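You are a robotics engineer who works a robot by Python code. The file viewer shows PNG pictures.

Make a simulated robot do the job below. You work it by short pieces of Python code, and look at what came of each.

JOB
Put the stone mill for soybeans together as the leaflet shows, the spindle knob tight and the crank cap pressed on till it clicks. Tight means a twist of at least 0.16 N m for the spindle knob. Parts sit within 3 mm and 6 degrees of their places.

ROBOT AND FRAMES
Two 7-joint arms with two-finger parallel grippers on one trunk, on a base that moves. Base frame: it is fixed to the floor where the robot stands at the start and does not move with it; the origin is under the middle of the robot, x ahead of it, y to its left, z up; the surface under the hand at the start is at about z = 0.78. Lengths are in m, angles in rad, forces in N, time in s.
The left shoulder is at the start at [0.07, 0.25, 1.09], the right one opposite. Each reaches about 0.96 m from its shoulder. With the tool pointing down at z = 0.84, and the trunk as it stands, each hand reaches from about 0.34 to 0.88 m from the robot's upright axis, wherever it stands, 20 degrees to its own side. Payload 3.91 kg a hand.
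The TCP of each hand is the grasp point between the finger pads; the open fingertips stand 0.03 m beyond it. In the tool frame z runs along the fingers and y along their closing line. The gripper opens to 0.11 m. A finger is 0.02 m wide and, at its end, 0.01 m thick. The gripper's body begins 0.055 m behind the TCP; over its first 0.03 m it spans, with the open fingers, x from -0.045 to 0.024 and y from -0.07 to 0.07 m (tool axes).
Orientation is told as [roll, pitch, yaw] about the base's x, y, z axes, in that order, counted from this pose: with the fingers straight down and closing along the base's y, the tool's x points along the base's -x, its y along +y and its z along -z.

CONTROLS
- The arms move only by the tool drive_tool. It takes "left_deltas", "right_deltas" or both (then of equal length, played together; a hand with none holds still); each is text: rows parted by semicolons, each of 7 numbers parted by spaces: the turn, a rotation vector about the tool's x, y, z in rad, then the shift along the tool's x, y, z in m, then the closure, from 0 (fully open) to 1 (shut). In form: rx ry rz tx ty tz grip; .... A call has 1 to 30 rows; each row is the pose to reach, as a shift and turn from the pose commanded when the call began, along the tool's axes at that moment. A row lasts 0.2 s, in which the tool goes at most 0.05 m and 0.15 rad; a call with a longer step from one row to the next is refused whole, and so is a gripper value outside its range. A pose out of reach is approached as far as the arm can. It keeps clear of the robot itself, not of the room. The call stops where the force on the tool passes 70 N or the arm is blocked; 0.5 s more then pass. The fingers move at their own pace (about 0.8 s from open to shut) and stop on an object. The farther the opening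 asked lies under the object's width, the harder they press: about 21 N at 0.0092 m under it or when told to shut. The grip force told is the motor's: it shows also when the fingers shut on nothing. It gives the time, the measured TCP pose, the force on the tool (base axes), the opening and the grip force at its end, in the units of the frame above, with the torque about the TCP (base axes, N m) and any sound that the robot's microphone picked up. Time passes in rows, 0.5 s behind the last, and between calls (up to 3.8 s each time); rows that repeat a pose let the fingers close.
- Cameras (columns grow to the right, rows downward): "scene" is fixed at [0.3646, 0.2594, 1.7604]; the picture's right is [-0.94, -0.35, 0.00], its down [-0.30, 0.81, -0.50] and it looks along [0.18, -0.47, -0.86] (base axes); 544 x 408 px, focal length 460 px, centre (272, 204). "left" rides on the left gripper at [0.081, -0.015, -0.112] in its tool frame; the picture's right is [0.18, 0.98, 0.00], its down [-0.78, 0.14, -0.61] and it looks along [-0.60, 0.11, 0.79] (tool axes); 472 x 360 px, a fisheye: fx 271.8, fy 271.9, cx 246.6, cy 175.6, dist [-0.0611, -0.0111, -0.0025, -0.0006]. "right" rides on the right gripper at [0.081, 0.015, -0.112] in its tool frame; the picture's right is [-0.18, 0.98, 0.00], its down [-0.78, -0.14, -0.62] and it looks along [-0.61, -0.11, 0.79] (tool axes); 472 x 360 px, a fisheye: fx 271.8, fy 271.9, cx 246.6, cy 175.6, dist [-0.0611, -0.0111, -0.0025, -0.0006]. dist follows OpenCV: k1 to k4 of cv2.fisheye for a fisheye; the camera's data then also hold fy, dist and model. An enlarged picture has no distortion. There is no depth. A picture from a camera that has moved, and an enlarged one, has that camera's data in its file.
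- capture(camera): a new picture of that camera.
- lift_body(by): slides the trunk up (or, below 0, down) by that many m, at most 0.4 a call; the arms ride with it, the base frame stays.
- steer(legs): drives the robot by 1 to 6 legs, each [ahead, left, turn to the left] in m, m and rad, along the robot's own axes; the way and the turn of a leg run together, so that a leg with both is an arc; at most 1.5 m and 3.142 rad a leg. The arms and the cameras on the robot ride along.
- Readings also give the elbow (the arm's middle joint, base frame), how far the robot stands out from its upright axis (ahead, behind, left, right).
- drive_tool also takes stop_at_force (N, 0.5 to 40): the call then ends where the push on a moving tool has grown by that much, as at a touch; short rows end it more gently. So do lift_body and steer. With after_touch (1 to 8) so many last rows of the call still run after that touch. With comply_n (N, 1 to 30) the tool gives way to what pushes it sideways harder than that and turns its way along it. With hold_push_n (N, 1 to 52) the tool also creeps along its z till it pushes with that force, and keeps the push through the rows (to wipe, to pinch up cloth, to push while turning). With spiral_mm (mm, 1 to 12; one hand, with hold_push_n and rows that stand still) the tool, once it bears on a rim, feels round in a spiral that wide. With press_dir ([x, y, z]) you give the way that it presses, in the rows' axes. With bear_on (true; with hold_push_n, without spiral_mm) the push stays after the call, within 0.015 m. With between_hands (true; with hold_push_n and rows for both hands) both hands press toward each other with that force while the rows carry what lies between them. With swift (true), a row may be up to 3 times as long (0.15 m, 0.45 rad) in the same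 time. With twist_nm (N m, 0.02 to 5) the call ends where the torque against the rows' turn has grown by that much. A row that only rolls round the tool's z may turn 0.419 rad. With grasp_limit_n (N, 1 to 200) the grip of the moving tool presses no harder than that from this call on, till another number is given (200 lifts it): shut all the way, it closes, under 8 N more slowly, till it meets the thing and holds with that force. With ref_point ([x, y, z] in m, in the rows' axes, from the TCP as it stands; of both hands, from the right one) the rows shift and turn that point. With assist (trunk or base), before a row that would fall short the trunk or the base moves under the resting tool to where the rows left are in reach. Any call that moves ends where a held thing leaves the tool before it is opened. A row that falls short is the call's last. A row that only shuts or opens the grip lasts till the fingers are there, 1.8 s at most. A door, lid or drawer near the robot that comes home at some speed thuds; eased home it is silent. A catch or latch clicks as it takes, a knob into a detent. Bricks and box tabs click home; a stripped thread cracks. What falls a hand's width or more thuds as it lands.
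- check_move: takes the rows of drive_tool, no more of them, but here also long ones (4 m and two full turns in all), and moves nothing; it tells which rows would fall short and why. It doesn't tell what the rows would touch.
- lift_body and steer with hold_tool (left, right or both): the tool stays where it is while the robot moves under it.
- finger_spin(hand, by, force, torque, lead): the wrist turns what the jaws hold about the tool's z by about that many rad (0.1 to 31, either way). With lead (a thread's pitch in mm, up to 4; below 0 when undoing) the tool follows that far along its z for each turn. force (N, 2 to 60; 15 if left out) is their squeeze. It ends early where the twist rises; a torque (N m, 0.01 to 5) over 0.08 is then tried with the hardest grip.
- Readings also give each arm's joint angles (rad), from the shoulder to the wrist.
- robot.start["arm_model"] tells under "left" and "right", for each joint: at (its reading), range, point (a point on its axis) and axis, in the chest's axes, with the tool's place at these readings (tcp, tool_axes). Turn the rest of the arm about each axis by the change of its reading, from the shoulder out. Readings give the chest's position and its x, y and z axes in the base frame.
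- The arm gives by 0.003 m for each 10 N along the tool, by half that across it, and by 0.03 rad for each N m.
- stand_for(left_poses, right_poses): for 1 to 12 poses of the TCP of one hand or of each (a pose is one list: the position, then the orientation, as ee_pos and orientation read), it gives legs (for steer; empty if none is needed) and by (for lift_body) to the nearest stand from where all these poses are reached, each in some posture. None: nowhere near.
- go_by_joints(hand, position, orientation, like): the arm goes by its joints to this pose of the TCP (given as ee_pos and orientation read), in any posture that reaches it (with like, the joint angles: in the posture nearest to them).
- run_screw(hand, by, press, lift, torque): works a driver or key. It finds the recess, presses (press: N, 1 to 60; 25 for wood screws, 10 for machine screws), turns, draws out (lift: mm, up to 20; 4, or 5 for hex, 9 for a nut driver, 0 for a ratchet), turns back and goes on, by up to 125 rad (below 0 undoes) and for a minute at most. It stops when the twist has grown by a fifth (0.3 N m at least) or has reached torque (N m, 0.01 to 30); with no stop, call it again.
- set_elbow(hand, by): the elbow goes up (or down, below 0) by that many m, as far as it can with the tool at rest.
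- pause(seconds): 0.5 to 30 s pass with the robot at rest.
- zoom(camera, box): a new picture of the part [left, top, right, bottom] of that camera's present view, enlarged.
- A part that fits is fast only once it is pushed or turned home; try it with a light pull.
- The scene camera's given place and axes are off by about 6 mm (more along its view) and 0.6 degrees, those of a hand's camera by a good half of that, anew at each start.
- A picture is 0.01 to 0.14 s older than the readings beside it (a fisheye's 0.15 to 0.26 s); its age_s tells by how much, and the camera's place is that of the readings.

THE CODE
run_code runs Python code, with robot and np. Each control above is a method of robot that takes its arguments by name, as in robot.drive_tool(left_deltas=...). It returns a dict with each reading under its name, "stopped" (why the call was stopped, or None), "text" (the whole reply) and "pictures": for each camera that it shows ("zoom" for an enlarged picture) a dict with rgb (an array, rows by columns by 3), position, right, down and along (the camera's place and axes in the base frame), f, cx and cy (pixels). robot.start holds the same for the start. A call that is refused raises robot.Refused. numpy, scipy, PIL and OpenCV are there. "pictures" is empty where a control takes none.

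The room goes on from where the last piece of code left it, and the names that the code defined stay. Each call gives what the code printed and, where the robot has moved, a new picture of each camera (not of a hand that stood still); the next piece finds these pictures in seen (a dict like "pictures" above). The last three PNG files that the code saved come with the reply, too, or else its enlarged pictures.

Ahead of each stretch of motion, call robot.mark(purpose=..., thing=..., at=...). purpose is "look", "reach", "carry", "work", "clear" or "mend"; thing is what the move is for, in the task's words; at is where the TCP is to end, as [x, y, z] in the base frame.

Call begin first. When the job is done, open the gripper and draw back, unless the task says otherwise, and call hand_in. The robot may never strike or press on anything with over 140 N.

Request:
begin()

```text
The code runs in /workdir/runs/start0.
time: 0.0
left_ee_pos: [0.5504, -0.0658, 1.0474]
left_orientation: [0.002, -0.001, 0.0]
left_force: [-0.3, 0.0, -0.1]
left_torque: [0.02, -0.01, -0.02]
left_grip_width: 0.1098
left_finger_force: 0.0
left_joint angles: [1.662, 0.126, -1.293, 1.503, -1.499, 1.862, -1.74]
left_elbow: [0.4656, 0.2811, 1.1345]
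right_ee_pos: [0.4554, -0.5099, 1.1137]
right_orientation: [0.001, 0.0, 0.0]
right_force: [0.1, -0.3, -0.2]
right_torque: [0.01, 0.04, -0.02]
right_grip_width: 0.1102
right_finger_force: 0.1
right_joint angles: [2.215, 1.386, -1.714, 1.808, 1.812, -2.014, 0.468]
right_elbow: [0.1454, -0.6407, 1.141]
trunk travel left (down, up): [-0.525, 0.415]
robot x, y, heading: [0.0008, -0.0026, 0.005]
stands out: [0.596, 0.29, 0.351, 0.711]
chest position: [0.0041, -0.0021, 1.0899]
chest axes: [[1.0, 0.0, -0.0035], [0.0, 1.0, 0.002], [0.0035, -0.002, 1.0]]
at 0 s; pictures: scene, right, left
```

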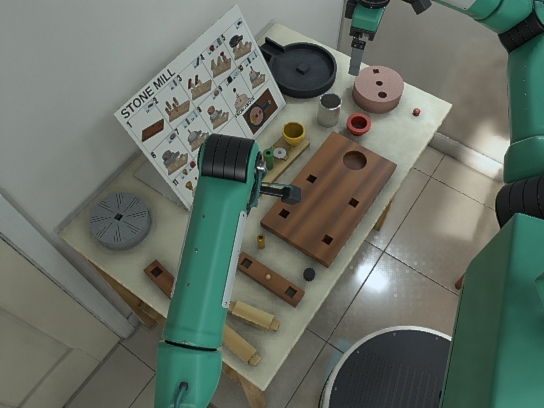

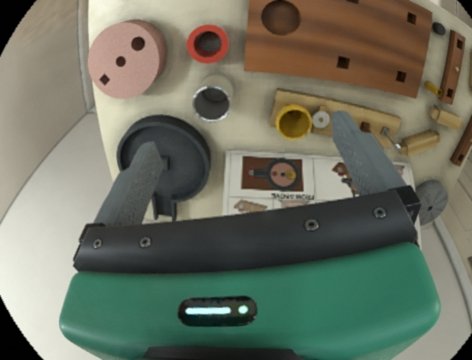

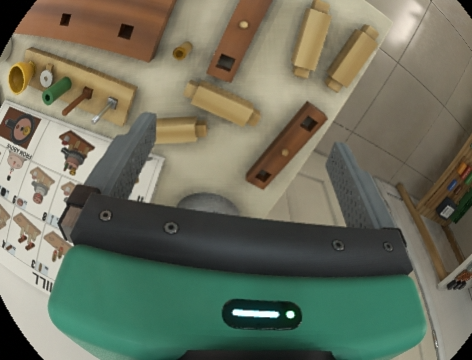

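```python
from PIL import Image
import cv2, json
def sv(p,name,scale=1):
    im=Image.fromarray(p['rgb'] if isinstance(p,dict) else p)
    if scale!=1: im=im.resize((int(im.width*scale),int(im.height*scale)),Image.LANCZOS)
    im.save(name)
print(robot.start.keys())
for k,v in robot.start['pictures'].items():
    print(k,{a:b for a,b in v.items() if a!='rgb'})
z=robot.zoom(camera='scene',box=[105,0,295,220]); print(z['text']); print({a:b for a,b in z['pictures']['zoom'].items() if a!='rgb'}, z['pictures']['zoom']['rgb'].shape)
print(json.dumps(robot.start['arm_model'],default=str))
```

```text
dict_keys(['stopped', 'text', 'time', 'left_ee_pos', 'left_orientation', 'left_force', 'left_torque', 'left_grip_width', 'left_finger_force', 'left_joint angles', 'left_elbow', 'right_ee_pos', 'right_orientation', 'right_force', 'right_torque', 'right_grip_width', 'right_finger_force', 'right_joint angles', 'right_elbow', 'trunk travel left (down, up)', 'robot x, y, heading', 'stands out', 'chest position', 'chest axes', 'pictures', 'arm_model'])
scene {'position': array([0.3646, 0.2594, 1.7604]), 'right': array([-0.9368, -0.3499,  0.    ]), 'down': array([-0.3024,  0.8095, -0.5032]), 'along': array([ 0.1761, -0.4714, -0.8642]), 'f': 460.4, 'cx': 272.0, 'cy': 204.0, 'age_s': 0.132}
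right {'position': array([ 0.3734, -0.4938,  1.2266]), 'right': array([1.768e-01, 9.842e-01, 8.000e-04]), 'down': array([ 0.7767, -0.14  ,  0.6141]), 'along': array([ 0.6046, -0.1079, -0.7892]), 'f': 271.8, 'cx': 246.6, 'cy': 175.6, 'fy': 271.9, 'dist': array([-0.0611, -0.0111, -0.0025, -0.0006]), 'model': 'fisheye', 'age_s': 0.214}
left {'position': array([ 0.4694, -0.0799,  1.1582]), 'right': array([-1.776e-01,  9.841e-01, -1.000e-04]), 'down': array([0.7751, 0.1399, 0.6162]), 'along': array([ 0.6063,  0.1094, -0.7876]), 'f': 271.8, 'cx': 246.6, 'cy': 175.6, 'fy': 271.9, 'dist': array([-0.0611, -0.0111, -0.0025, -0.0006]), 'model': 'fisheye', 'age_s': 0.203}
1.85 times; it has an f, cx and cy of its own
{'position': array([0.3646, 0.2594, 1.7604]), 'right': array([-0.9368, -0.3499,  0.    ]), 'down': array([-0.3024,  0.8095, -0.5032]), 'along': array([ 0.1761, -0.4714, -0.8642]), 'f': 853.8, 'cx': 405.5, 'cy': 378.3, 'age_s': 0.132} (408, 544, 3)
{"left": {"at": [1.66138, 0.12566, -1.29311, 1.50343, -1.49994, 1.86296, -1.74079], "range": [[-1.15192, 2.96706], [-0.40143, 2.56563], [-2.56563, 2.56563], [0.03491, 2.51327], [-2.86234, 2.86234], [-2.00713, 2.00713], [-3.00197, 3.00197]], "point": [[0.0661, 0.1766, 0.0002], [0.0661, 0.2522, 0.0001], [0.1847, 0.2673, 0.0112], [0.4631, 0.2833, 0.043], [0.5017, 0.1755, 0.079], [0.5421, -0.0618, 0.1524], [0.5425, -0.0619, 0.0974]], "axis": [[0.0, -1.0, 0.002], [-0.0939, 0.002, 0.9956], [-0.9877, -0.1255, -0.0929], [0.1245, -0.2739, -0.9537], [-0.1606, 0.9429, -0.2918], [0.9855, 0.1696, 0.0056], [-0.0062, 0.0029, 1.0]], "slides": [false, false, false, false, false, false, false], "tcp": [0.5433, -0.0623, -0.0376], "tool_axes": [[-1.0, -0.0004, -0.0062], [-0.0003, 1.0, -0.0029], [0.0062, -0.0029, -1.0]]}, "right": {"at": [2.21395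, 1.38632, -1.71339, 1.80868, 1.812, -2.01428, 0.46827], "range": [[-1.15192, 2.96706], [-0.40143, 2.56563], [-2.56563, 2.56563], [0.03491, 2.51327], [-2.86234, 2.86234], [-2.00713, 2.00713], [-3.00197, 3.00197]], "point": [[0.0661, -0.1722, 0.0009], [0.0661, -0.2478, 0.0011], [0.0837, -0.3657, 0.0146], [0.142, -0.6373, 0.0555], [0.244, -0.6071, 0.1112], [0.4461, -0.5042, 0.2201], [0.4465, -0.5044, 0.1651]], "axis": [[0.0, -1.0, 0.002], [0.6026, -0.0016, -0.798], [0.1464, -0.9828, 0.1126], [-0.485, 0.0278, 0.8741], [0.8034, 0.409, 0.4327], [0.4513, -0.8923, 0.0055], [0.006, -0.0031, -1.0]], "slides": [false, false, false, false, false, false, false], "tcp": [0.4473, -0.5048, 0.0301], "tool_axes": [[-1.0, 0.0, -0.006], [0.0, 1.0, -0.0031], [0.006, -0.0031, -1.0]]}}
at 0 s; pictures: 002_zoom.png
```

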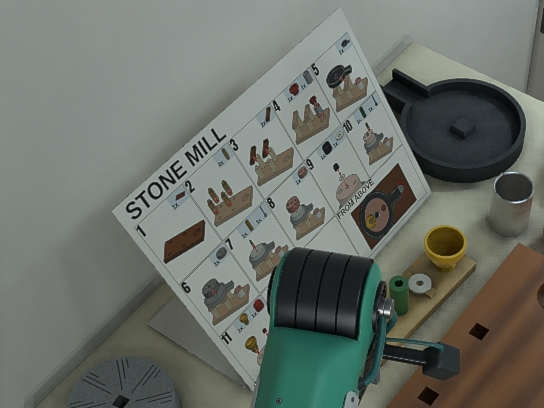

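```python
def zm(cam,box,name=None,rot=0,scale=1):
    z=robot.zoom(camera=cam,box=[float(b) for b in box])['pictures']['zoom']
    if name:
        im=Image.fromarray(z['rgb'])
        if scale!=1: im=im.resize((int(im.width*scale),int(im.height*scale)),Image.LANCZOS)
        if rot: im=im.rotate(rot,expand=True,resample=Image.BICUBIC)
        im.save(name)
    return z
a=zm('scene',[115,70,205,138],'a.png',rot=-38,scale=2)
b=zm('scene',[175,20,265,88],'b.png',rot=-38,scale=2)
c=zm('scene',[200,60,290,128],'c.png',rot=-38,scale=2)
```

```text
at 0 s; pictures: a.png, b.png, c.png
```

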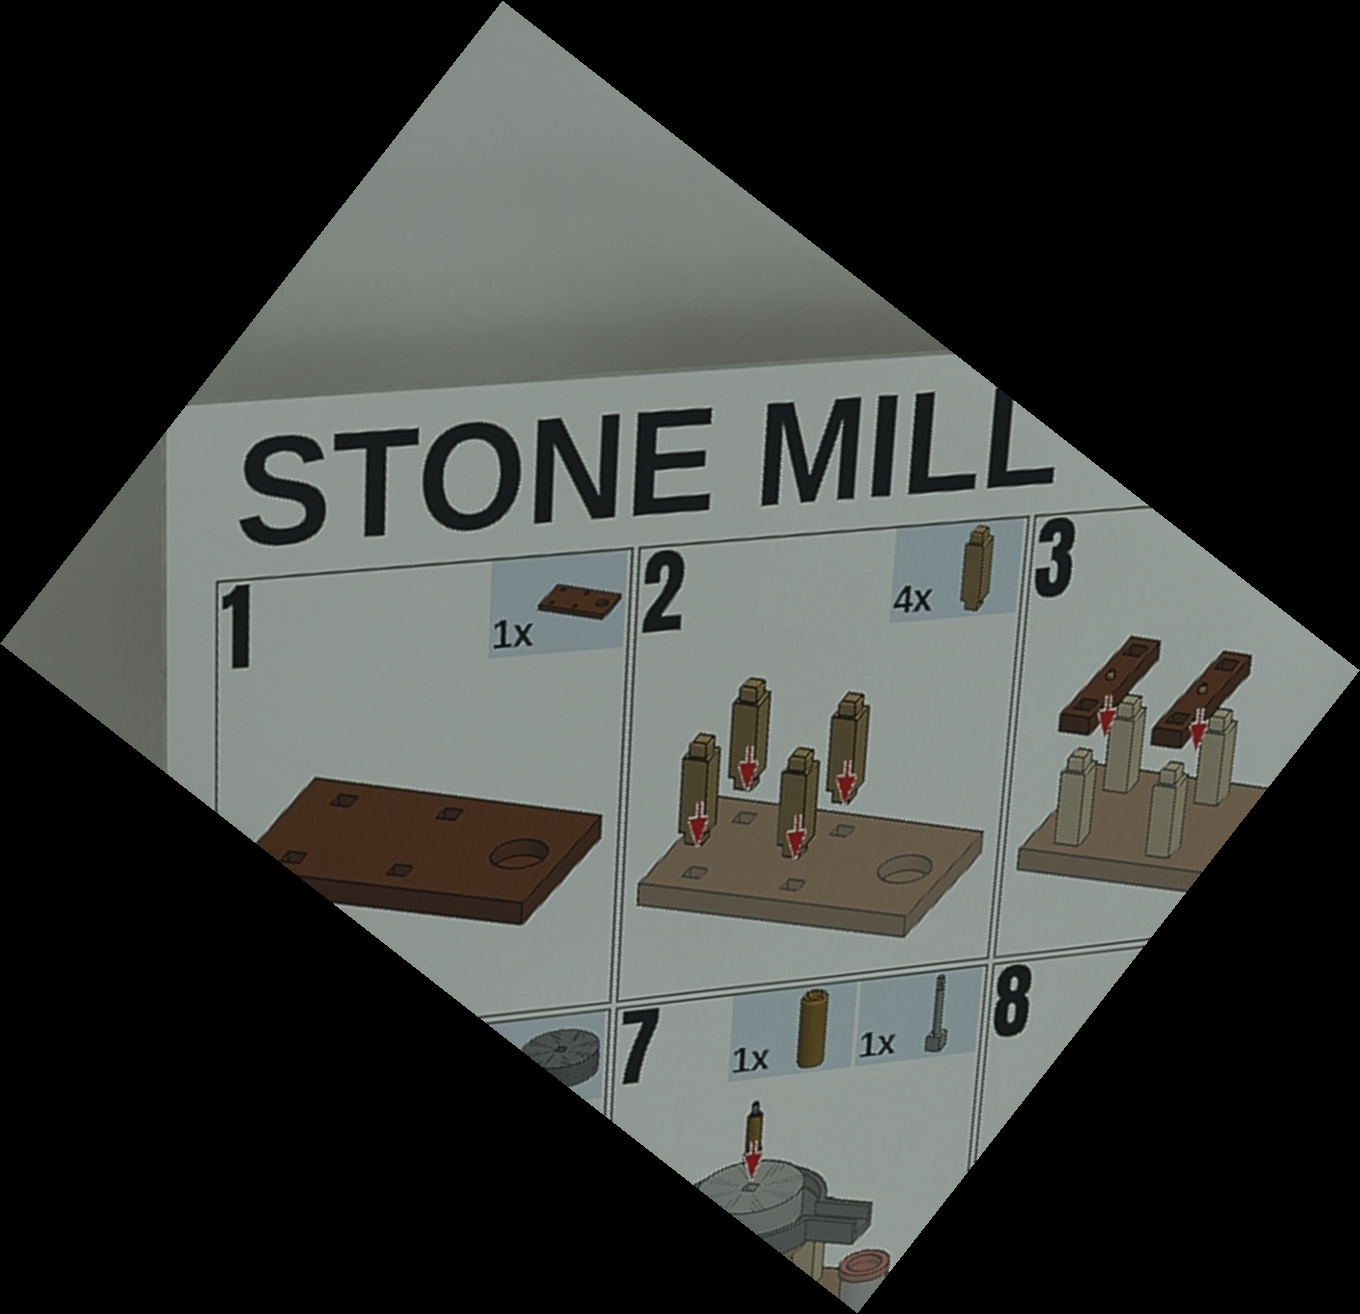

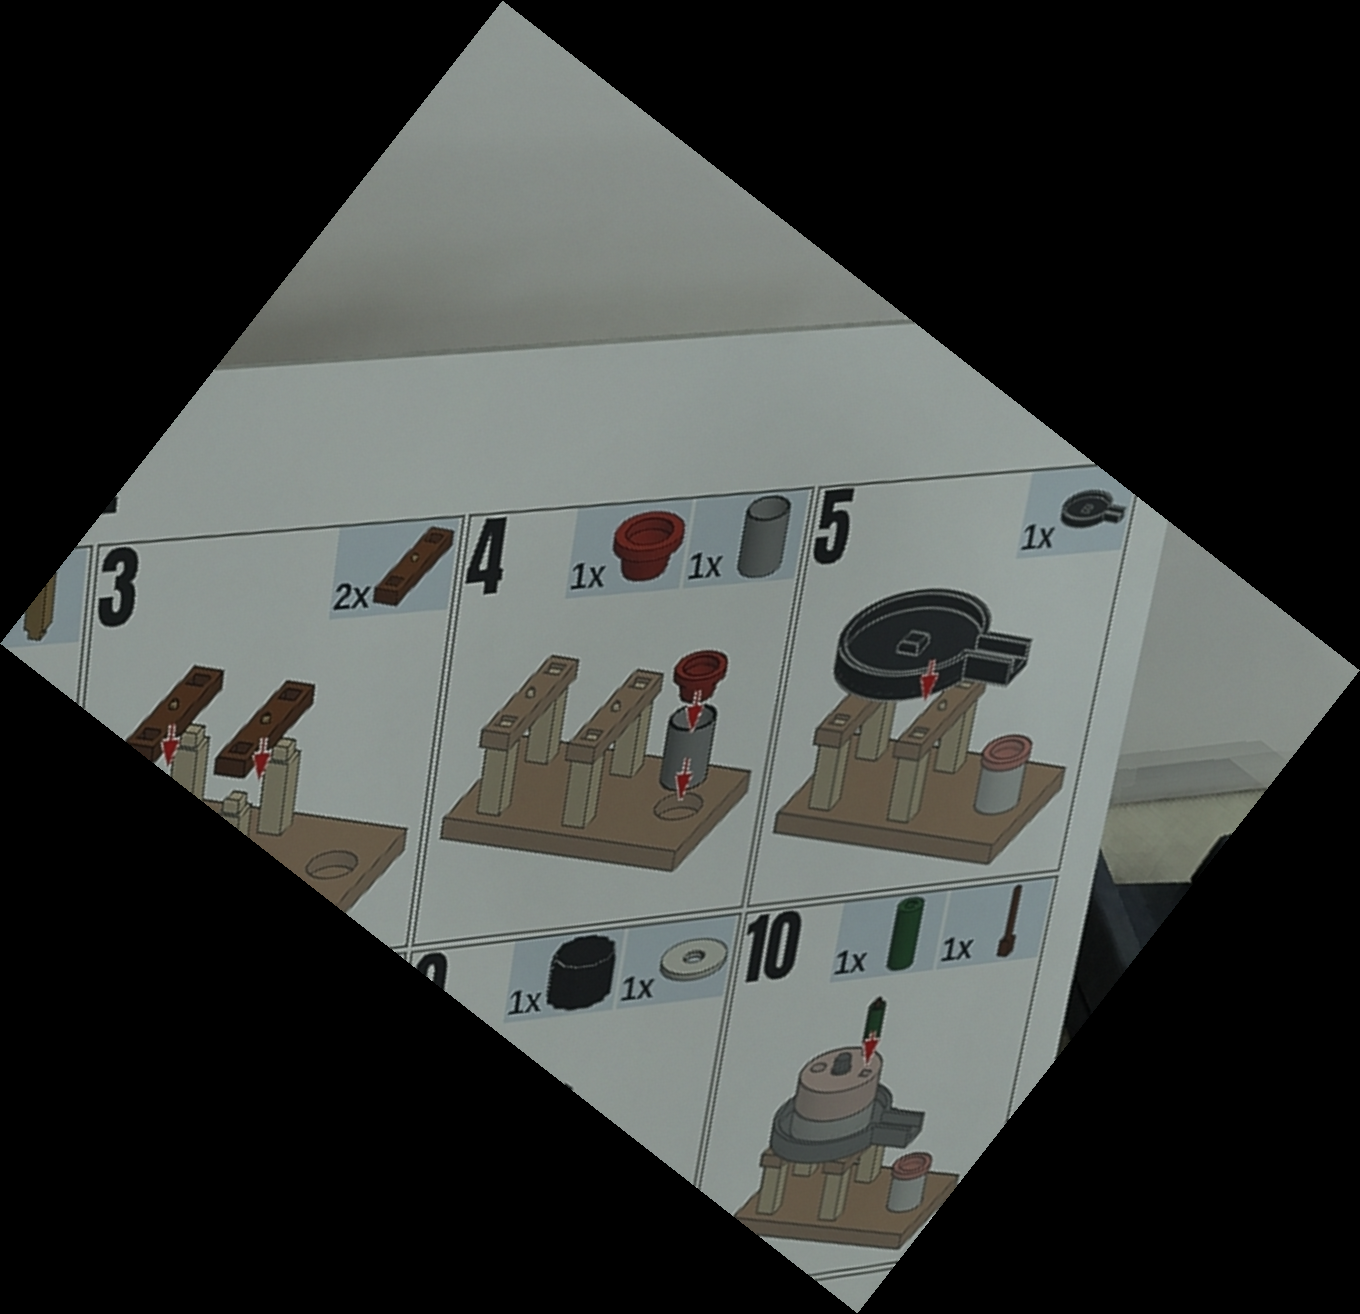

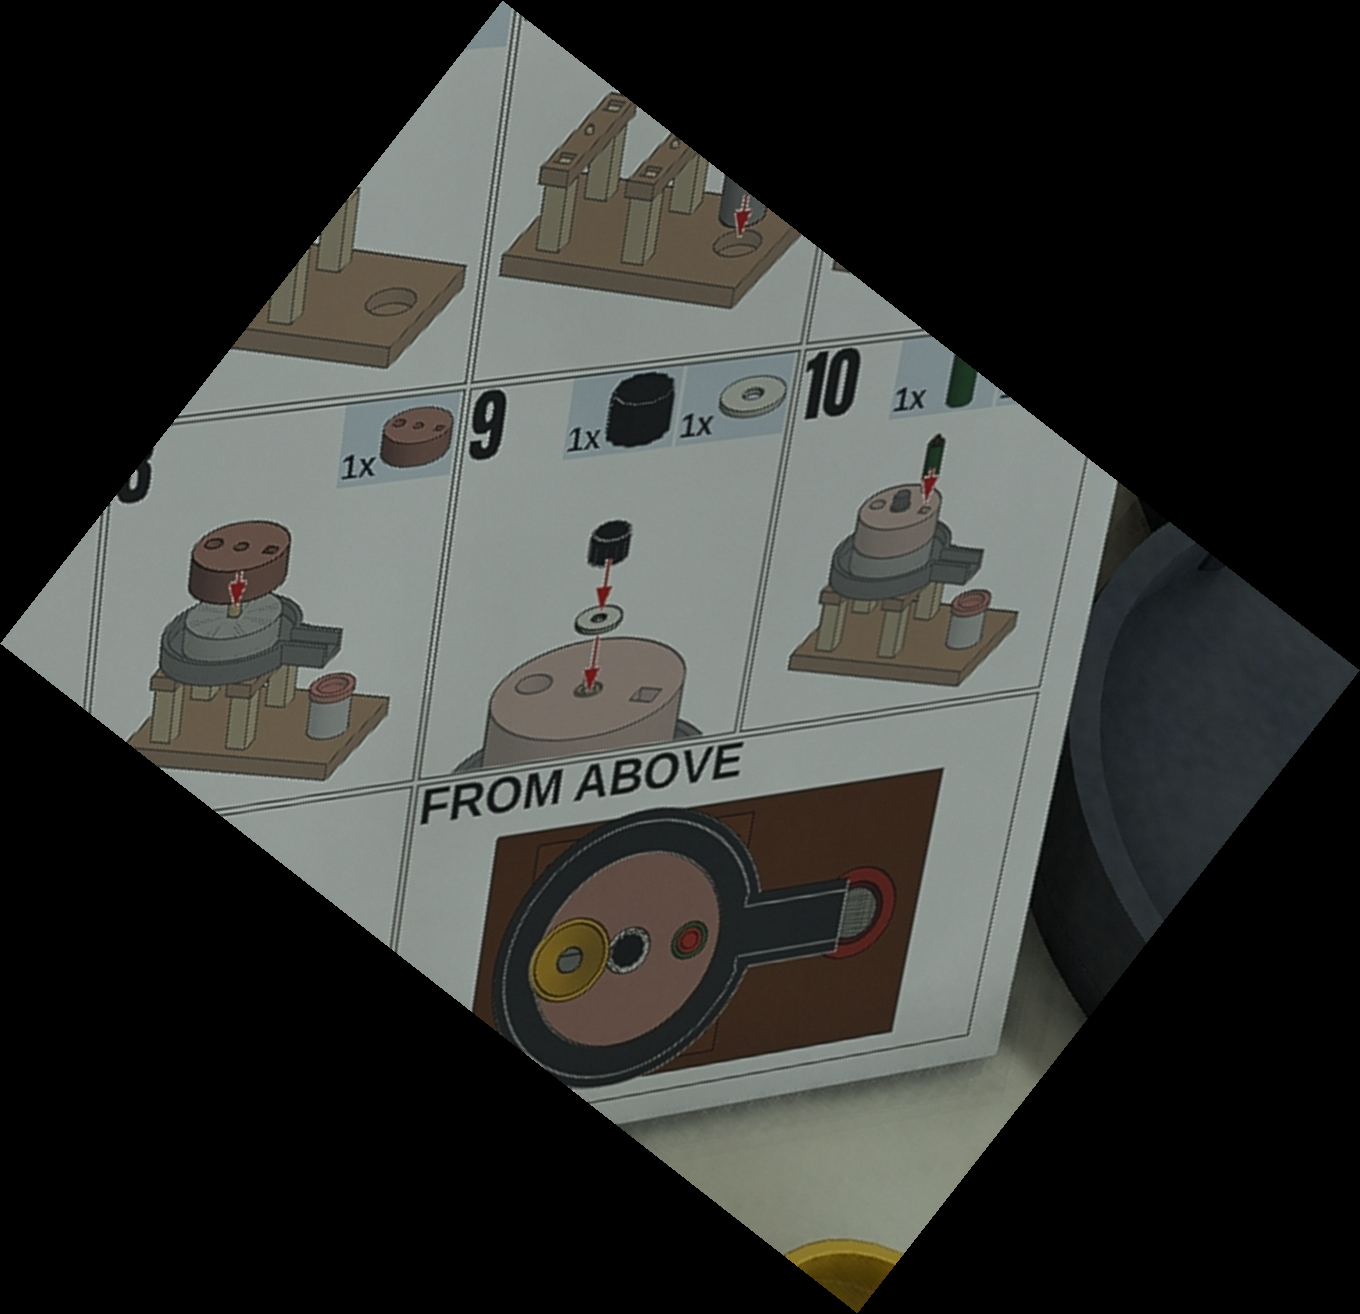

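```python
a=zm('scene',[135,120,225,205],'a.png',rot=-38,scale=2)
b=zm('left',[0,90,130,290],'b.png',rot=180,scale=2)
c=zm('left',[0,40,150,150],'c.png',scale=2)
```

```text
at 0 s; pictures: a.png, b.png, c.png
```

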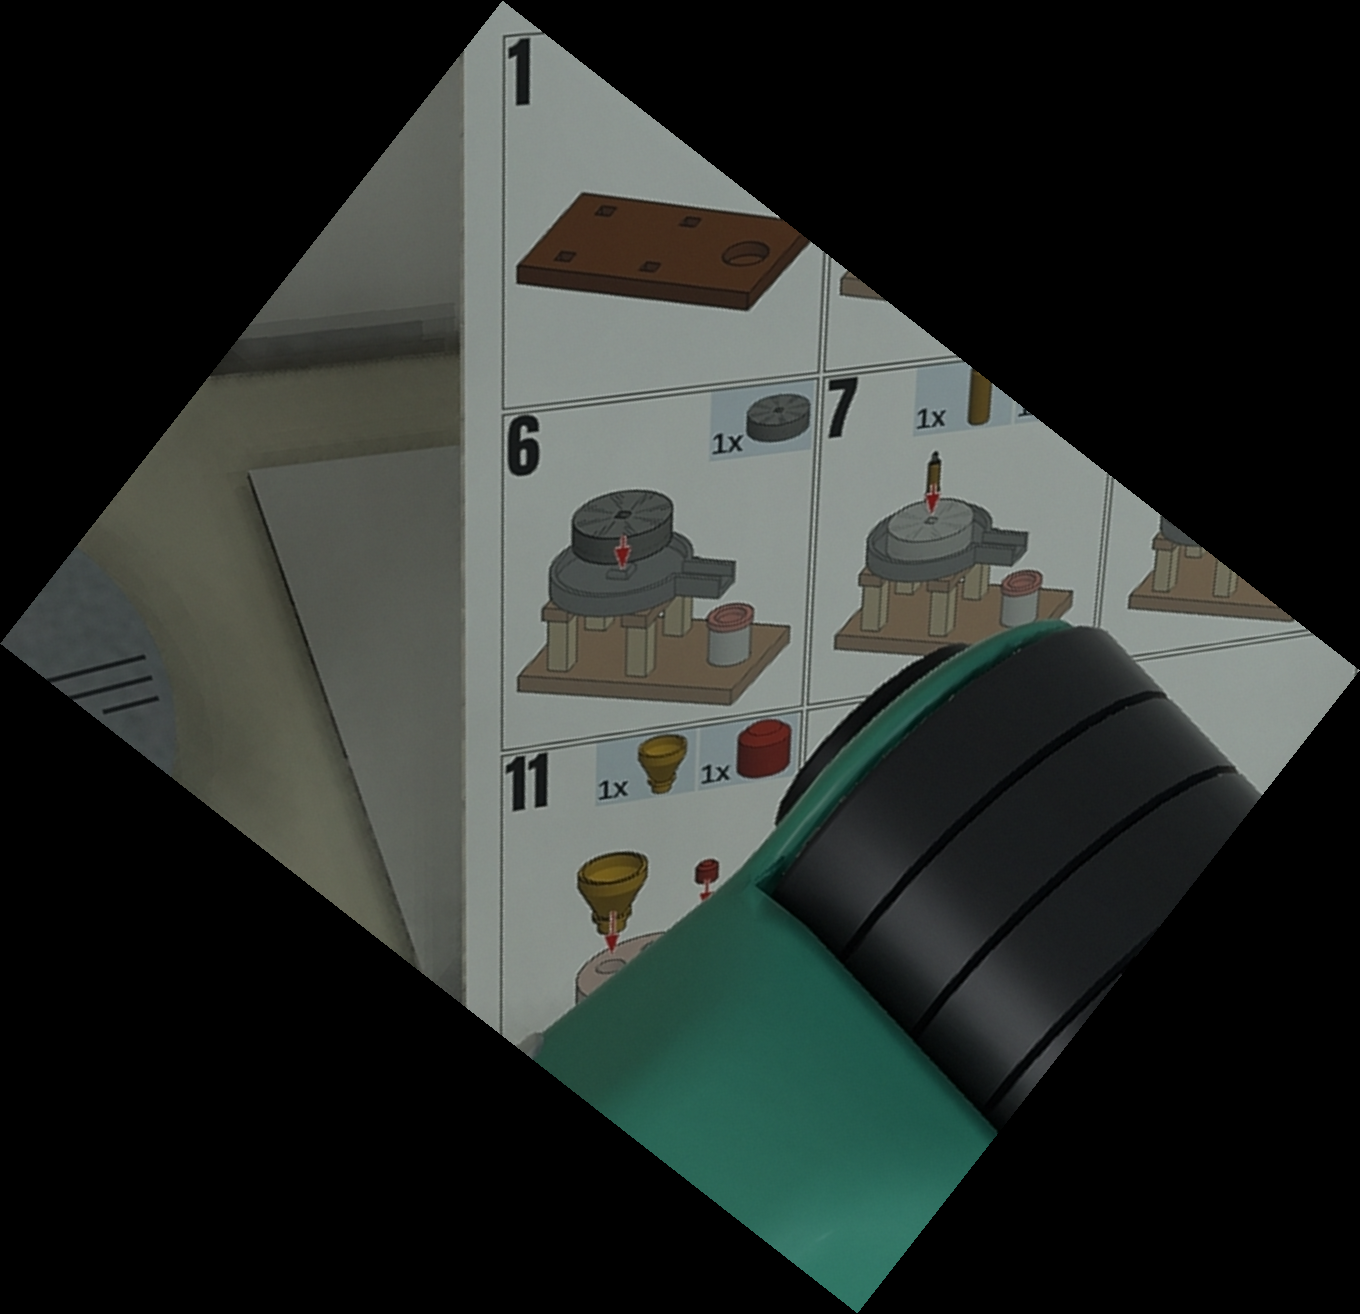

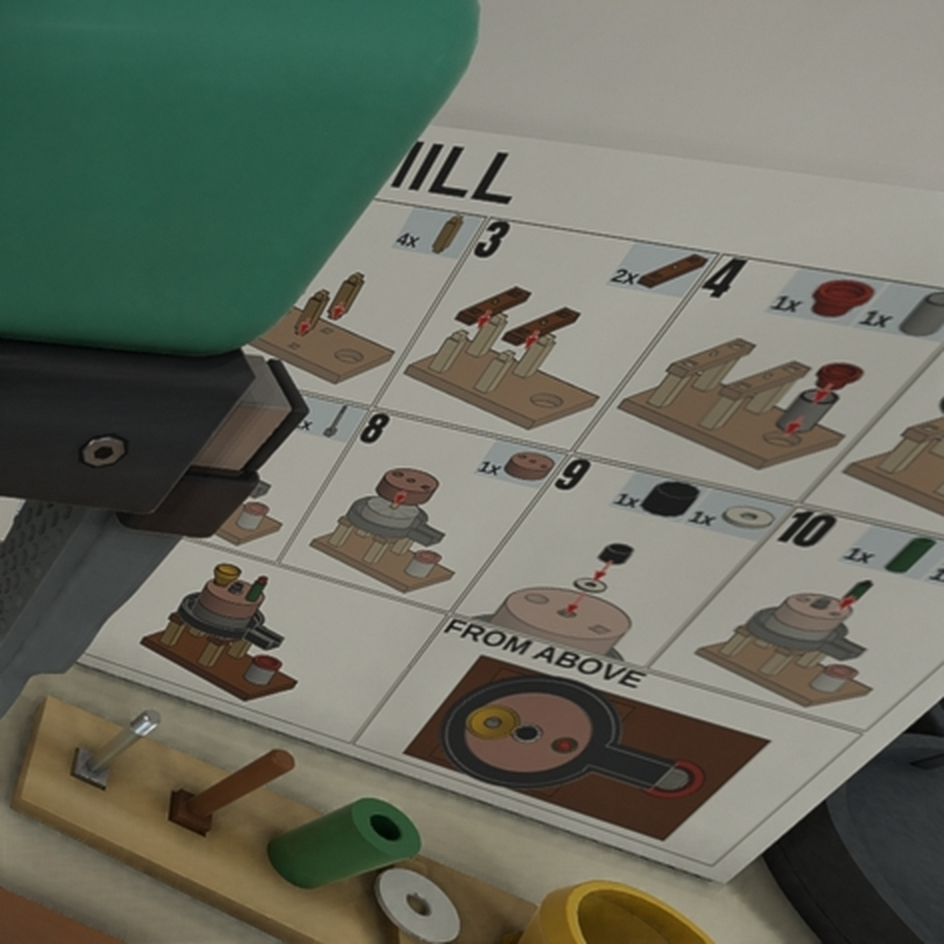

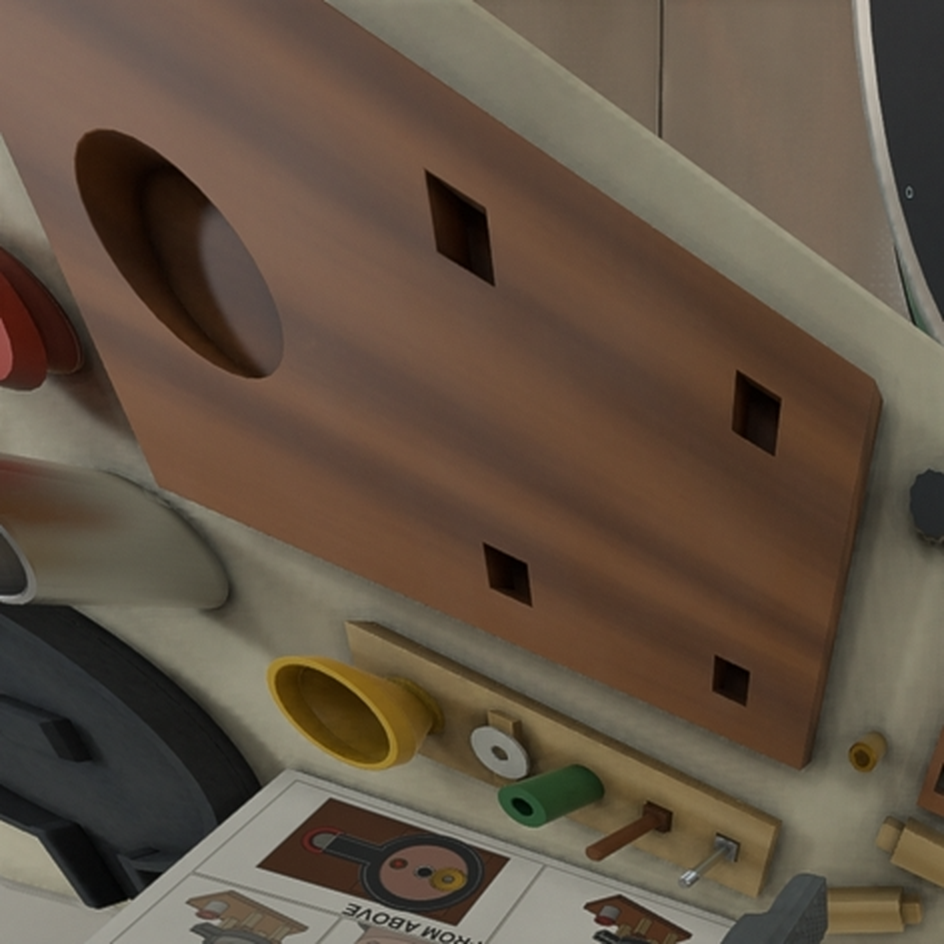

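```python
import time
S={}
S['base']=zm('scene',[250,125,410,275],'a.png',scale=2)
S['legs']=zm('left',[150,0,390,190],'b.png',scale=2)
S['rack']=zm('right',[260,80,420,170],'c.png',scale=2)
for k,v in S.items(): print(k,{a:b for a,b in v.items() if a!='rgb'},v['rgb'].shape)
```

```text
base {'position': array([0.3646, 0.2594, 1.7604]), 'right': array([-0.9368, -0.3499,  0.    ]), 'down': array([-0.3024,  0.8095, -0.5032]), 'along': array([ 0.1761, -0.4714, -0.8642]), 'f': 1252.3, 'cx': 114.2, 'cy': 214.9, 'age_s': 0.132} (408, 544, 3)
legs {'position': array([ 0.4694, -0.0799,  1.1582]), 'right': array([-1.776e-01,  9.841e-01, -1.000e-04]), 'down': array([0.7751, 0.1399, 0.6162]), 'along': array([ 0.6063,  0.1094, -0.7876]), 'f': 382.0, 'cx': 177.7, 'cy': 404.4, 'age_s': 0.203} (472, 472, 3)
rack {'position': array([ 0.3734, -0.4938,  1.2266]), 'right': array([1.768e-01, 9.842e-01, 8.000e-04]), 'down': array([ 0.7767, -0.14  ,  0.6141]), 'along': array([ 0.6046, -0.1079, -0.7892]), 'f': 605.4, 'cx': -30.2, 'cy': 380.3, 'age_s': 0.214} (472, 472, 3)
at 0 s; pictures: a.png, b.png, c.png
```

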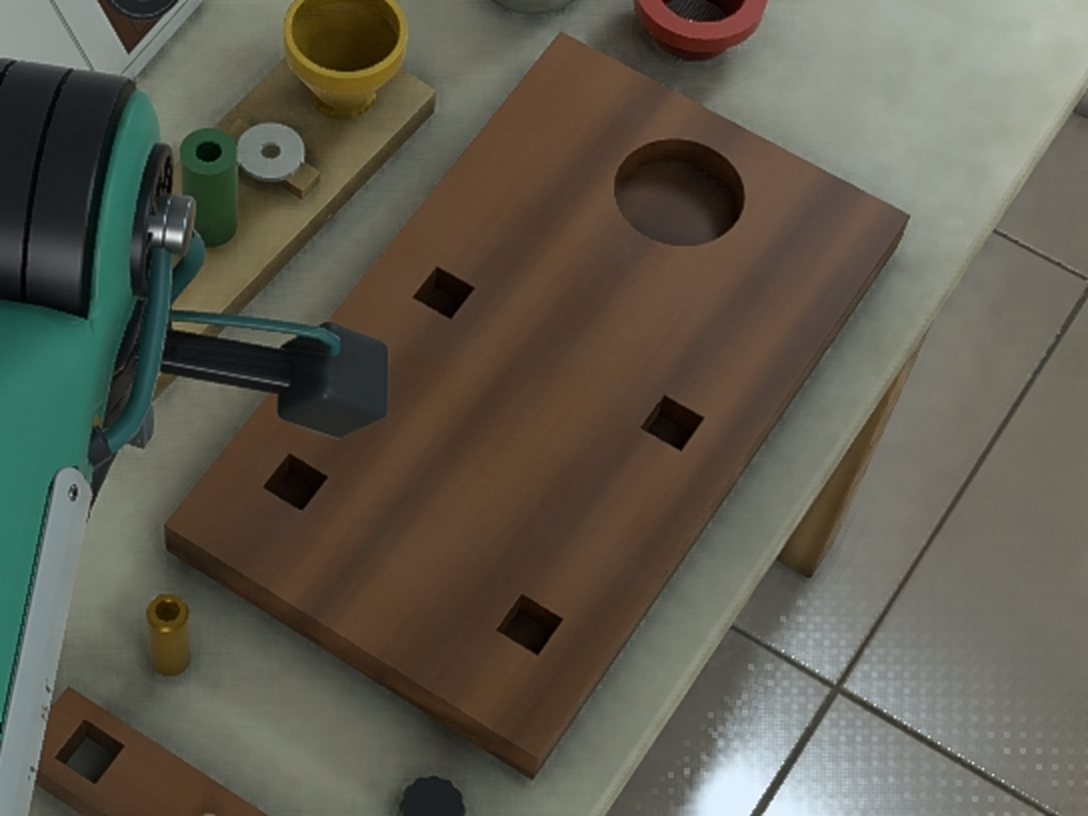

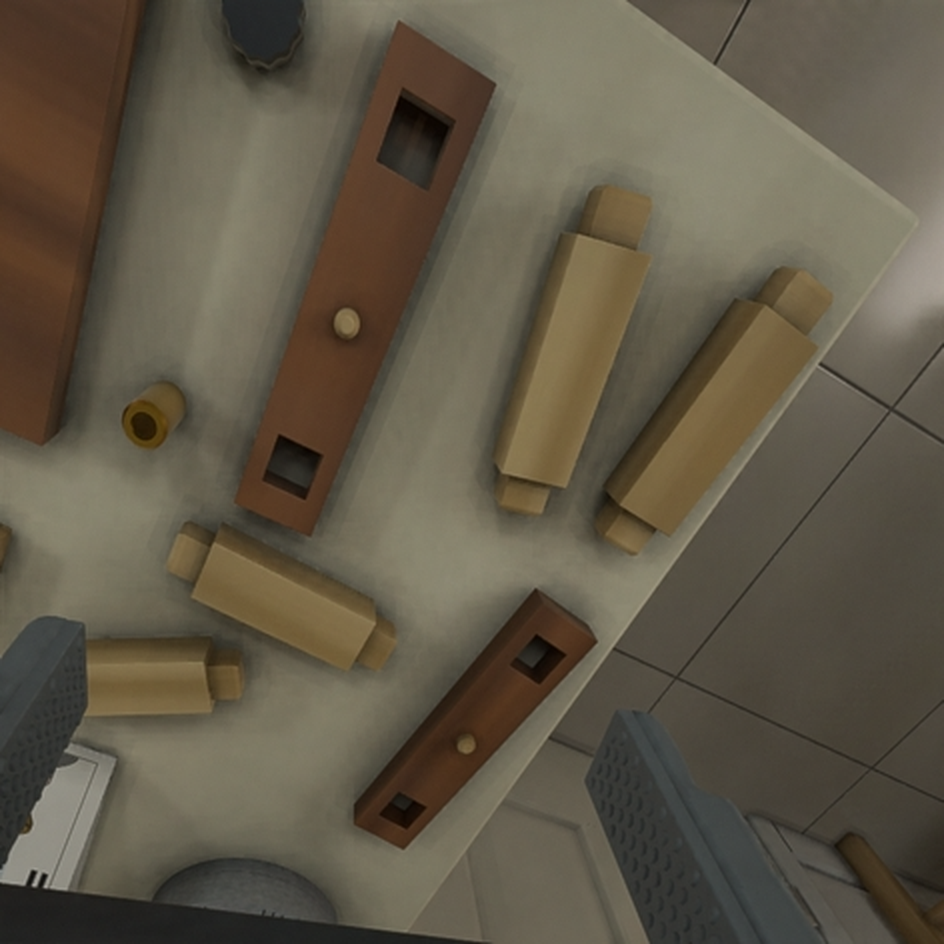

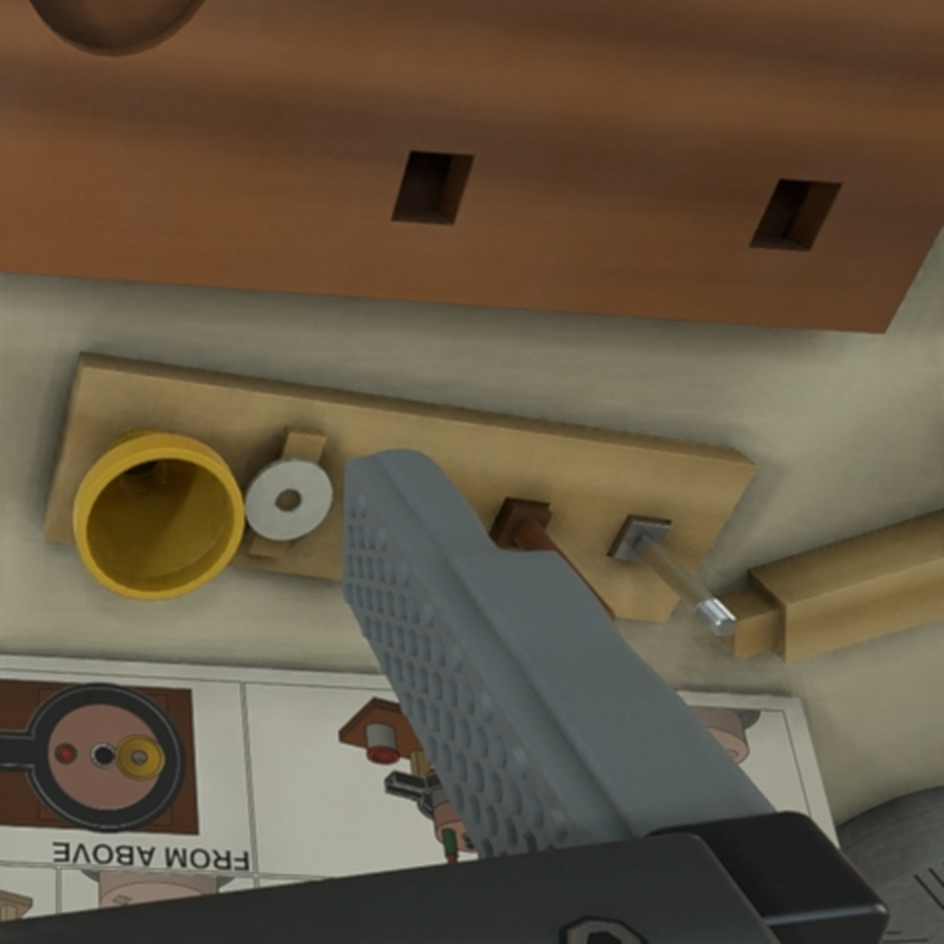

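```python
from scipy.spatial.transform import Rotation as Rot
from scipy.optimize import least_squares
np.set_printoptions(precision=4,suppress=True,linewidth=150)
def camR(p): return np.array([p['right'],p['down'],p['along']],float).T
def rayc(p,u,v):
    x=(u-p['cx'])/p['f']; y=(v-p['cy'])/p.get('fy',p['f'])
    if p.get('model')=='fisheye':
        td=np.hypot(x,y); k=p['dist']; t=td
        for i in range(20):
            t=td/(1+k[0]*t**2+k[1]*t**4+k[2]*t**6+k[3]*t**8)
        d=np.array([x/td*np.sin(t),y/td*np.sin(t),np.cos(t)])
    else:
        d=np.array([x,y,1.]); d/=np.linalg.norm(d)
    return d
def ray(p,u,v): 
    d=camR(p)@rayc(p,u,v); return np.array(p['position'],float),d/np.linalg.norm(d)
def onz(p,u,v,z):
    o,d=ray(p,u,v); return o+d*(z-o[2])/d[2]
def proj(p,X):
    X=np.atleast_2d(X); c=(X-p['position'])@camR(p)
    if p.get('model')=='fisheye':
        r=np.hypot(c[:,0],c[:,1]); t=np.arctan2(r,c[:,2]); k=p['dist']
        td=t*(1+k[0]*t**2+k[1]*t**4+k[2]*t**6+k[3]*t**8)
        return np.c_[p['cx']+p['f']*td*c[:,0]/r,p['cy']+p['fy']*td*c[:,1]/r]
    return np.c_[p['cx']+p['f']*c[:,0]/c[:,2],p['cy']+p.get('fy',p['f'])*c[:,1]/c[:,2]]
def tri(rays):
    A=np.zeros((3,3));b=np.zeros(3)
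    for o,d in rays:
        M=np.eye(3)-np.outer(d,d);A+=M;b+=M@o
    X=np.linalg.solve(A,b)
    return X,[round(float(np.linalg.norm(np.cross(X-o,d)))*1000,1) for o,d in rays]
S['c0']=c
def r2(p,u,v,s=2): return ray(p,u/s,v/s)
pts={'B_farleft':[('base',165,526),('c0',806,768),('rack',885,333),('legs',43,445)],
'B_nearleft':[('base',537,762),('c0',874,379)],
'B_farright':[('base',562,32),('c0',157,486)],
'H_farleft':[('base',296,481.5),('c0',731,680),('rack',796,214)],
'H_farright':[('base',444,292),('c0',508,574),('rack',433,188)],
'H_nearleft':[('base',530,625),('c0',757,412)],
'H_nearright':[('base',673,422.5),('c0',460,228)],
'washer':[('base',271,151),('c0',500,752),('rack',288,499)],
'green':[('base',209,151),('c0',521,806)],
'bush':[('base',168,610),('c0',862,757),('legs',144,426)],
'spindle_top':[('c0',688,882),('rack',724,626)],
}
for k,v in pts.items():
    print(k,*tri([r2(S[n],u,w) for n,u,w in v]))
S['r1']=zm('right',[70,0,250,225],'a.png',scale=2)
S['s1']=zm('scene',[255,30,430,150],'b.png',scale=2)
S['s2']=zm('scene',[80,180,320,380],'c.png',scale=2)
```

```text
B_farleft [ 0.568  -0.1978  0.8096] [6.5, 5.3, 1.3, 2.3]
B_nearleft [ 0.3874 -0.1509  0.8166] [3.0, 3.0]
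B_farright [ 0.4893 -0.5466  0.7832] [0.9, 0.9]
H_farleft [ 0.522  -0.2395  0.8111] [4.4, 4.6, 0.8]
H_farright [ 0.4927 -0.3557  0.8101] [4.6, 4.3, 0.5]
H_nearleft [ 0.4078 -0.2051  0.8209] [4.0, 4.0]
H_nearright [ 0.3757 -0.3351  0.7964] [3.7, 3.7]
washer [ 0.5932 -0.4017  0.811 ] [4.7, 4.4, 0.6]
green [ 0.6138 -0.373   0.8415] [3.7, 3.7]
bush [ 0.5397 -0.1415  0.8685] [0.2, 0.4, 0.3]
spindle_top [ 0.6431 -0.2611  0.8606] [0.5, 0.5]
at 0 s; pictures: a.png, b.png, c.png
```

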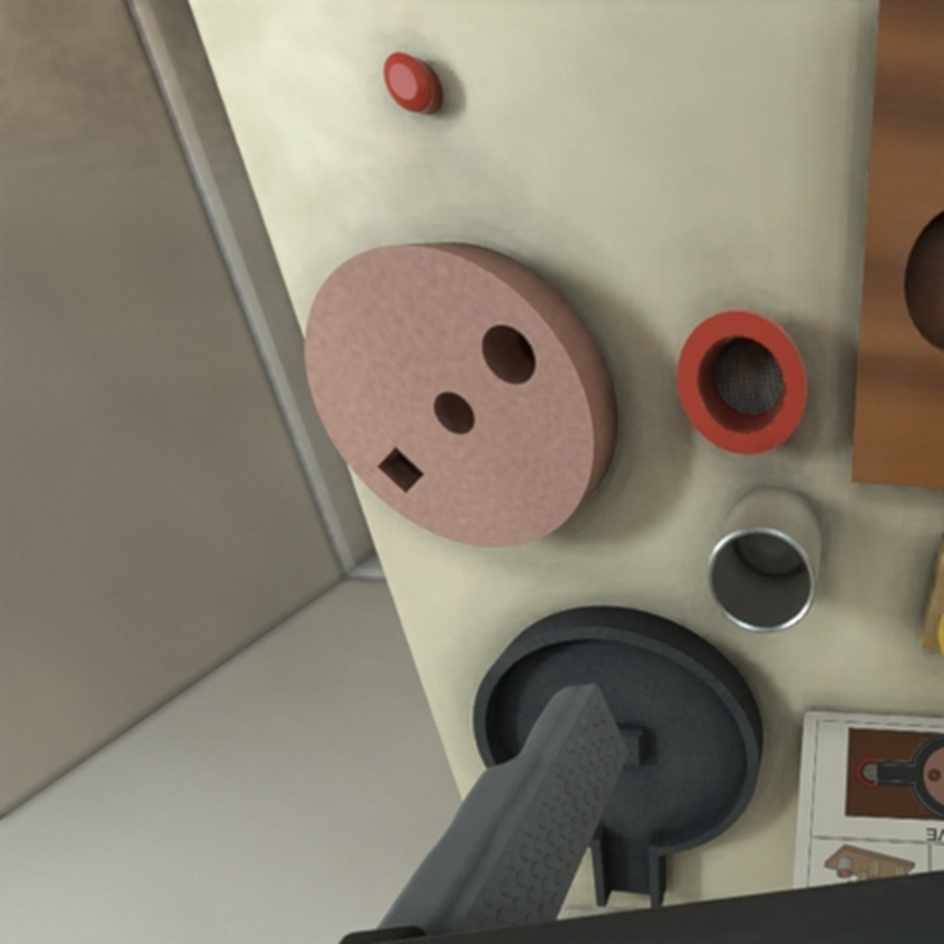

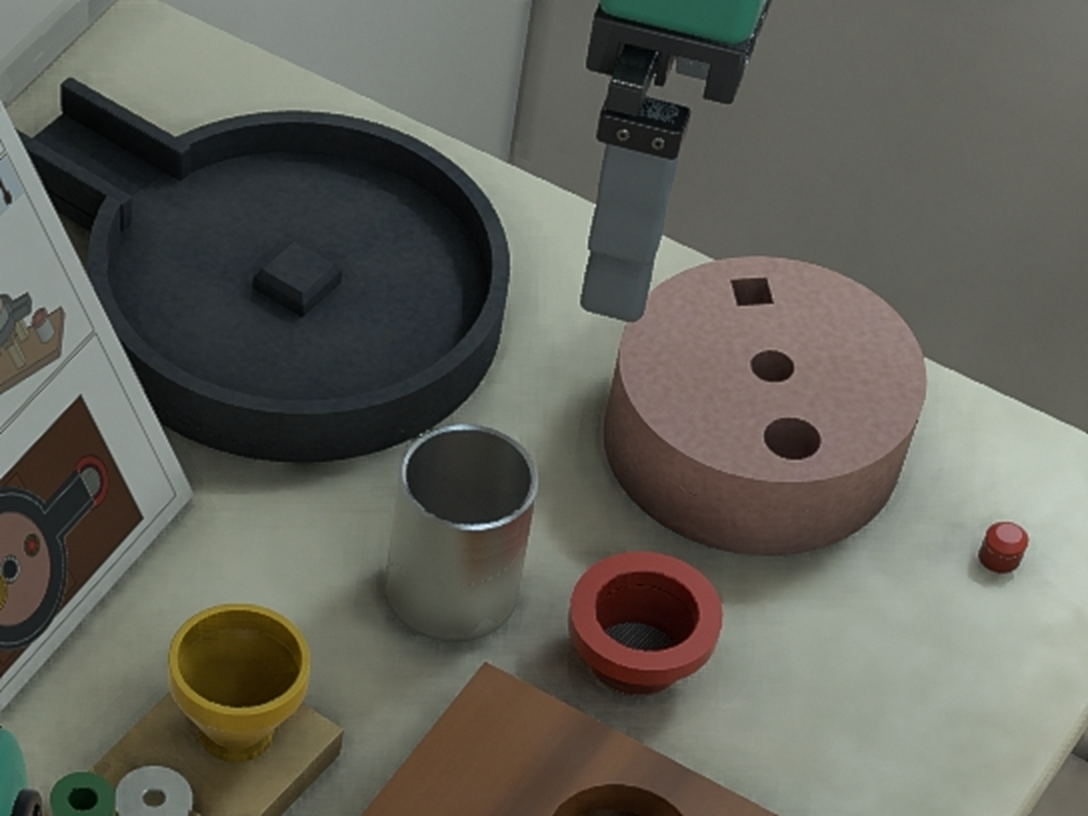

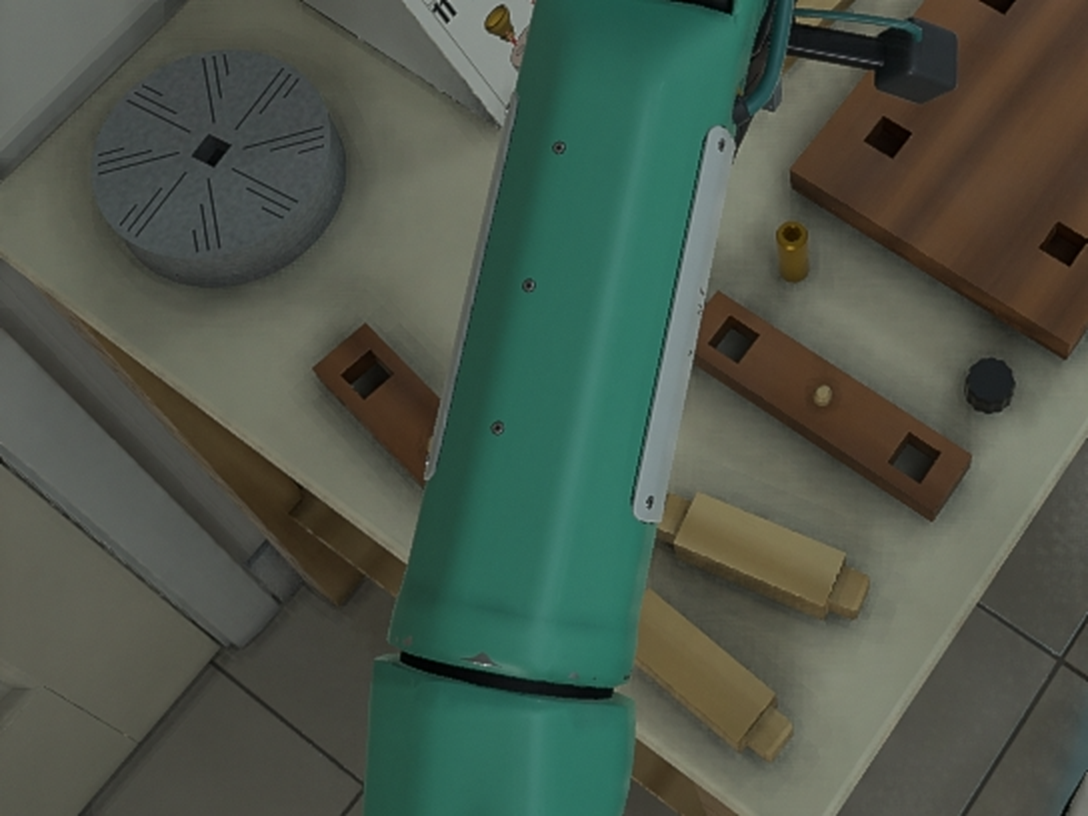

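```python
from scipy.ndimage import map_coordinates, gaussian_filter
from PIL import ImageDraw
CAL={'scene':np.zeros(6),'left':np.zeros(6),'right':np.zeros(6)}
def zm(cam,box,name=None,rot=0,scale=1):
    r=robot.zoom(camera=cam,box=[float(b) for b in box]); z=r['pictures']['zoom']; z['cam']=cam
    if name:
        im=Image.fromarray(z['rgb'])
        if scale!=1: im=im.resize((int(im.width*scale),int(im.height*scale)),Image.LANCZOS)
        if rot: im=im.rotate(rot,expand=True,resample=Image.BICUBIC)
        im.save(name)
    return z
for k,cn in dict(base='scene',legs='left',rack='right',c0='left',r1='right',s1='scene',s2='scene').items(): S[k]['cam']=cn
def orth(R):
    u,s,vt=np.linalg.svd(R); return u@vt
def cor(p,cal=None,extra=None):
    cal=(cal or CAL)[p['cam']]
    if extra is not None: cal=cal+extra
    R0=orth(camR(p)); R=R0@Rot.from_rotvec(cal[:3]).as_matrix()
    q=dict(p); q['position']=np.array(p['position'])+R0@cal[3:6]
    q['right'],q['down'],q['along']=R.T
    return q
def Rz(a): return Rot.from_rotvec([0,0,a]).as_matrix()
def seg(a,b,n=8,m=0.12):
    a=np.array(a,float);b=np.array(b,float);t=np.linspace(m,1-m,n)[:,None]
    return a+(b-a)*t, np.tile((b-a)/np.linalg.norm(b-a),(n,1))
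def poly(P,n=8,m=0.12):
    return cat([seg(P[i],P[(i+1)%len(P)],n,m) for i in range(len(P))])
def cat(L): return np.vstack([l[0] for l in L]),np.vstack([l[1] for l in L])
def rect(c,a,b,yaw=0,n=8,m=0.12):
    R=Rz(yaw); c=np.array(c,float)
    return poly([c+R@np.array([sx*a/2,sy*b/2,0]) for sx,sy in[(1,1),(-1,1),(-1,-1),(1,-1)]],n,m)
def circ(c,r,n=48,a0=0,a1=2*np.pi,R=np.eye(3)):
    t=np.linspace(a0,a1,n,endpoint=False)
    return np.array(c)+r*np.c_[np.cos(t),np.sin(t),0*t]@R.T, np.c_[-np.sin(t),np.cos(t),0*t]@R.T
def findedges(q,E,w,thr=3.0):
    X,T=E; u=proj(q,X); t=proj(q,X+1e-4*T)-u; t/=np.linalg.norm(t,axis=1)[:,None]; n=np.c_[-t[:,1],t[:,0]]
    img=q['rgb'].astype(float); H,W=img.shape[:2]
    s=np.arange(-w-2,w+2.01,0.25)
    prof=0
    for o in(-2,-1,0,1,2):
        P=u[:,None,:]+s[None,:,None]*n[:,None,:]+o*t[:,None,:]-0.5
        prof=prof+np.stack([map_coordinates(img[...,c],[P[...,1],P[...,0]],order=1,mode='nearest') for c in range(3)],-1)/5
    g=np.linalg.norm(gaussian_filter(prof,(0,3,0),order=(0,1,0)),axis=2)*4
    g[:,:8]=0;g[:,-8:]=0
    i=np.argmax(g*np.exp(-0.5*(s/(1.5*w))**2),axis=1); ar=np.arange(len(i))
    front=((X-q['position'])@q['along'])>0.02
    ok=(g[ar,i]>thr)&(i>8)&(i<len(s)-9)&(u[:,0]>3)&(u[:,0]<W-3)&(u[:,1]>3)&(u[:,1]<H-3)&front
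    return u+s[i][:,None]*n,n,ok
def overlay(q,E,name,scale=2,meas=None,pts=None):
    im=Image.fromarray(q['rgb']).resize((q['rgb'].shape[1]*scale,q['rgb'].shape[0]*scale),Image.LANCZOS); d=ImageDraw.Draw(im)
    if E is not None:
        for x,y in proj(q,E[0])*scale: d.ellipse([x-1.2,y-1.2,x+1.2,y+1.2],fill=(0,255,0))
    if meas is not None:
        for x,y in meas*scale: d.ellipse([x-1,y-1,x+1,y+1],fill=(255,0,0))
    if pts is not None:
        for x,y in proj(q,pts)*scale: d.line([x-5,y,x+5,y],fill=(0,255,255)); d.line([x,y-5,x,y+5],fill=(0,255,255))
    if name: im.save(name)
    return im
def tile(ims,name,cols=2):
    ims=[Image.fromarray(i['rgb']) if isinstance(i,dict) else i for i in ims]
    w=max(i.width for i in ims);h=max(i.height for i in ims);rows=(len(ims)+cols-1)//cols
    o=Image.new('RGB',(w*cols,h*rows))
    for k,i in enumerate(ims): o.paste(i,((k%cols)*w,(k//cols)*h))
    o.save(name)
# point BA first
S['r0']=zm('right',[235,0,445,110]); S['l2']=zm('left',[0,0,200,120])
sv(S['r0'],'a.png',2); sv(S['l2'],'b.png',2)
S['fing']=zm('scene',[325,10,415,78],'c.png',scale=2)
```

```text
at 0 s; pictures: a.png, b.png, c.png
```

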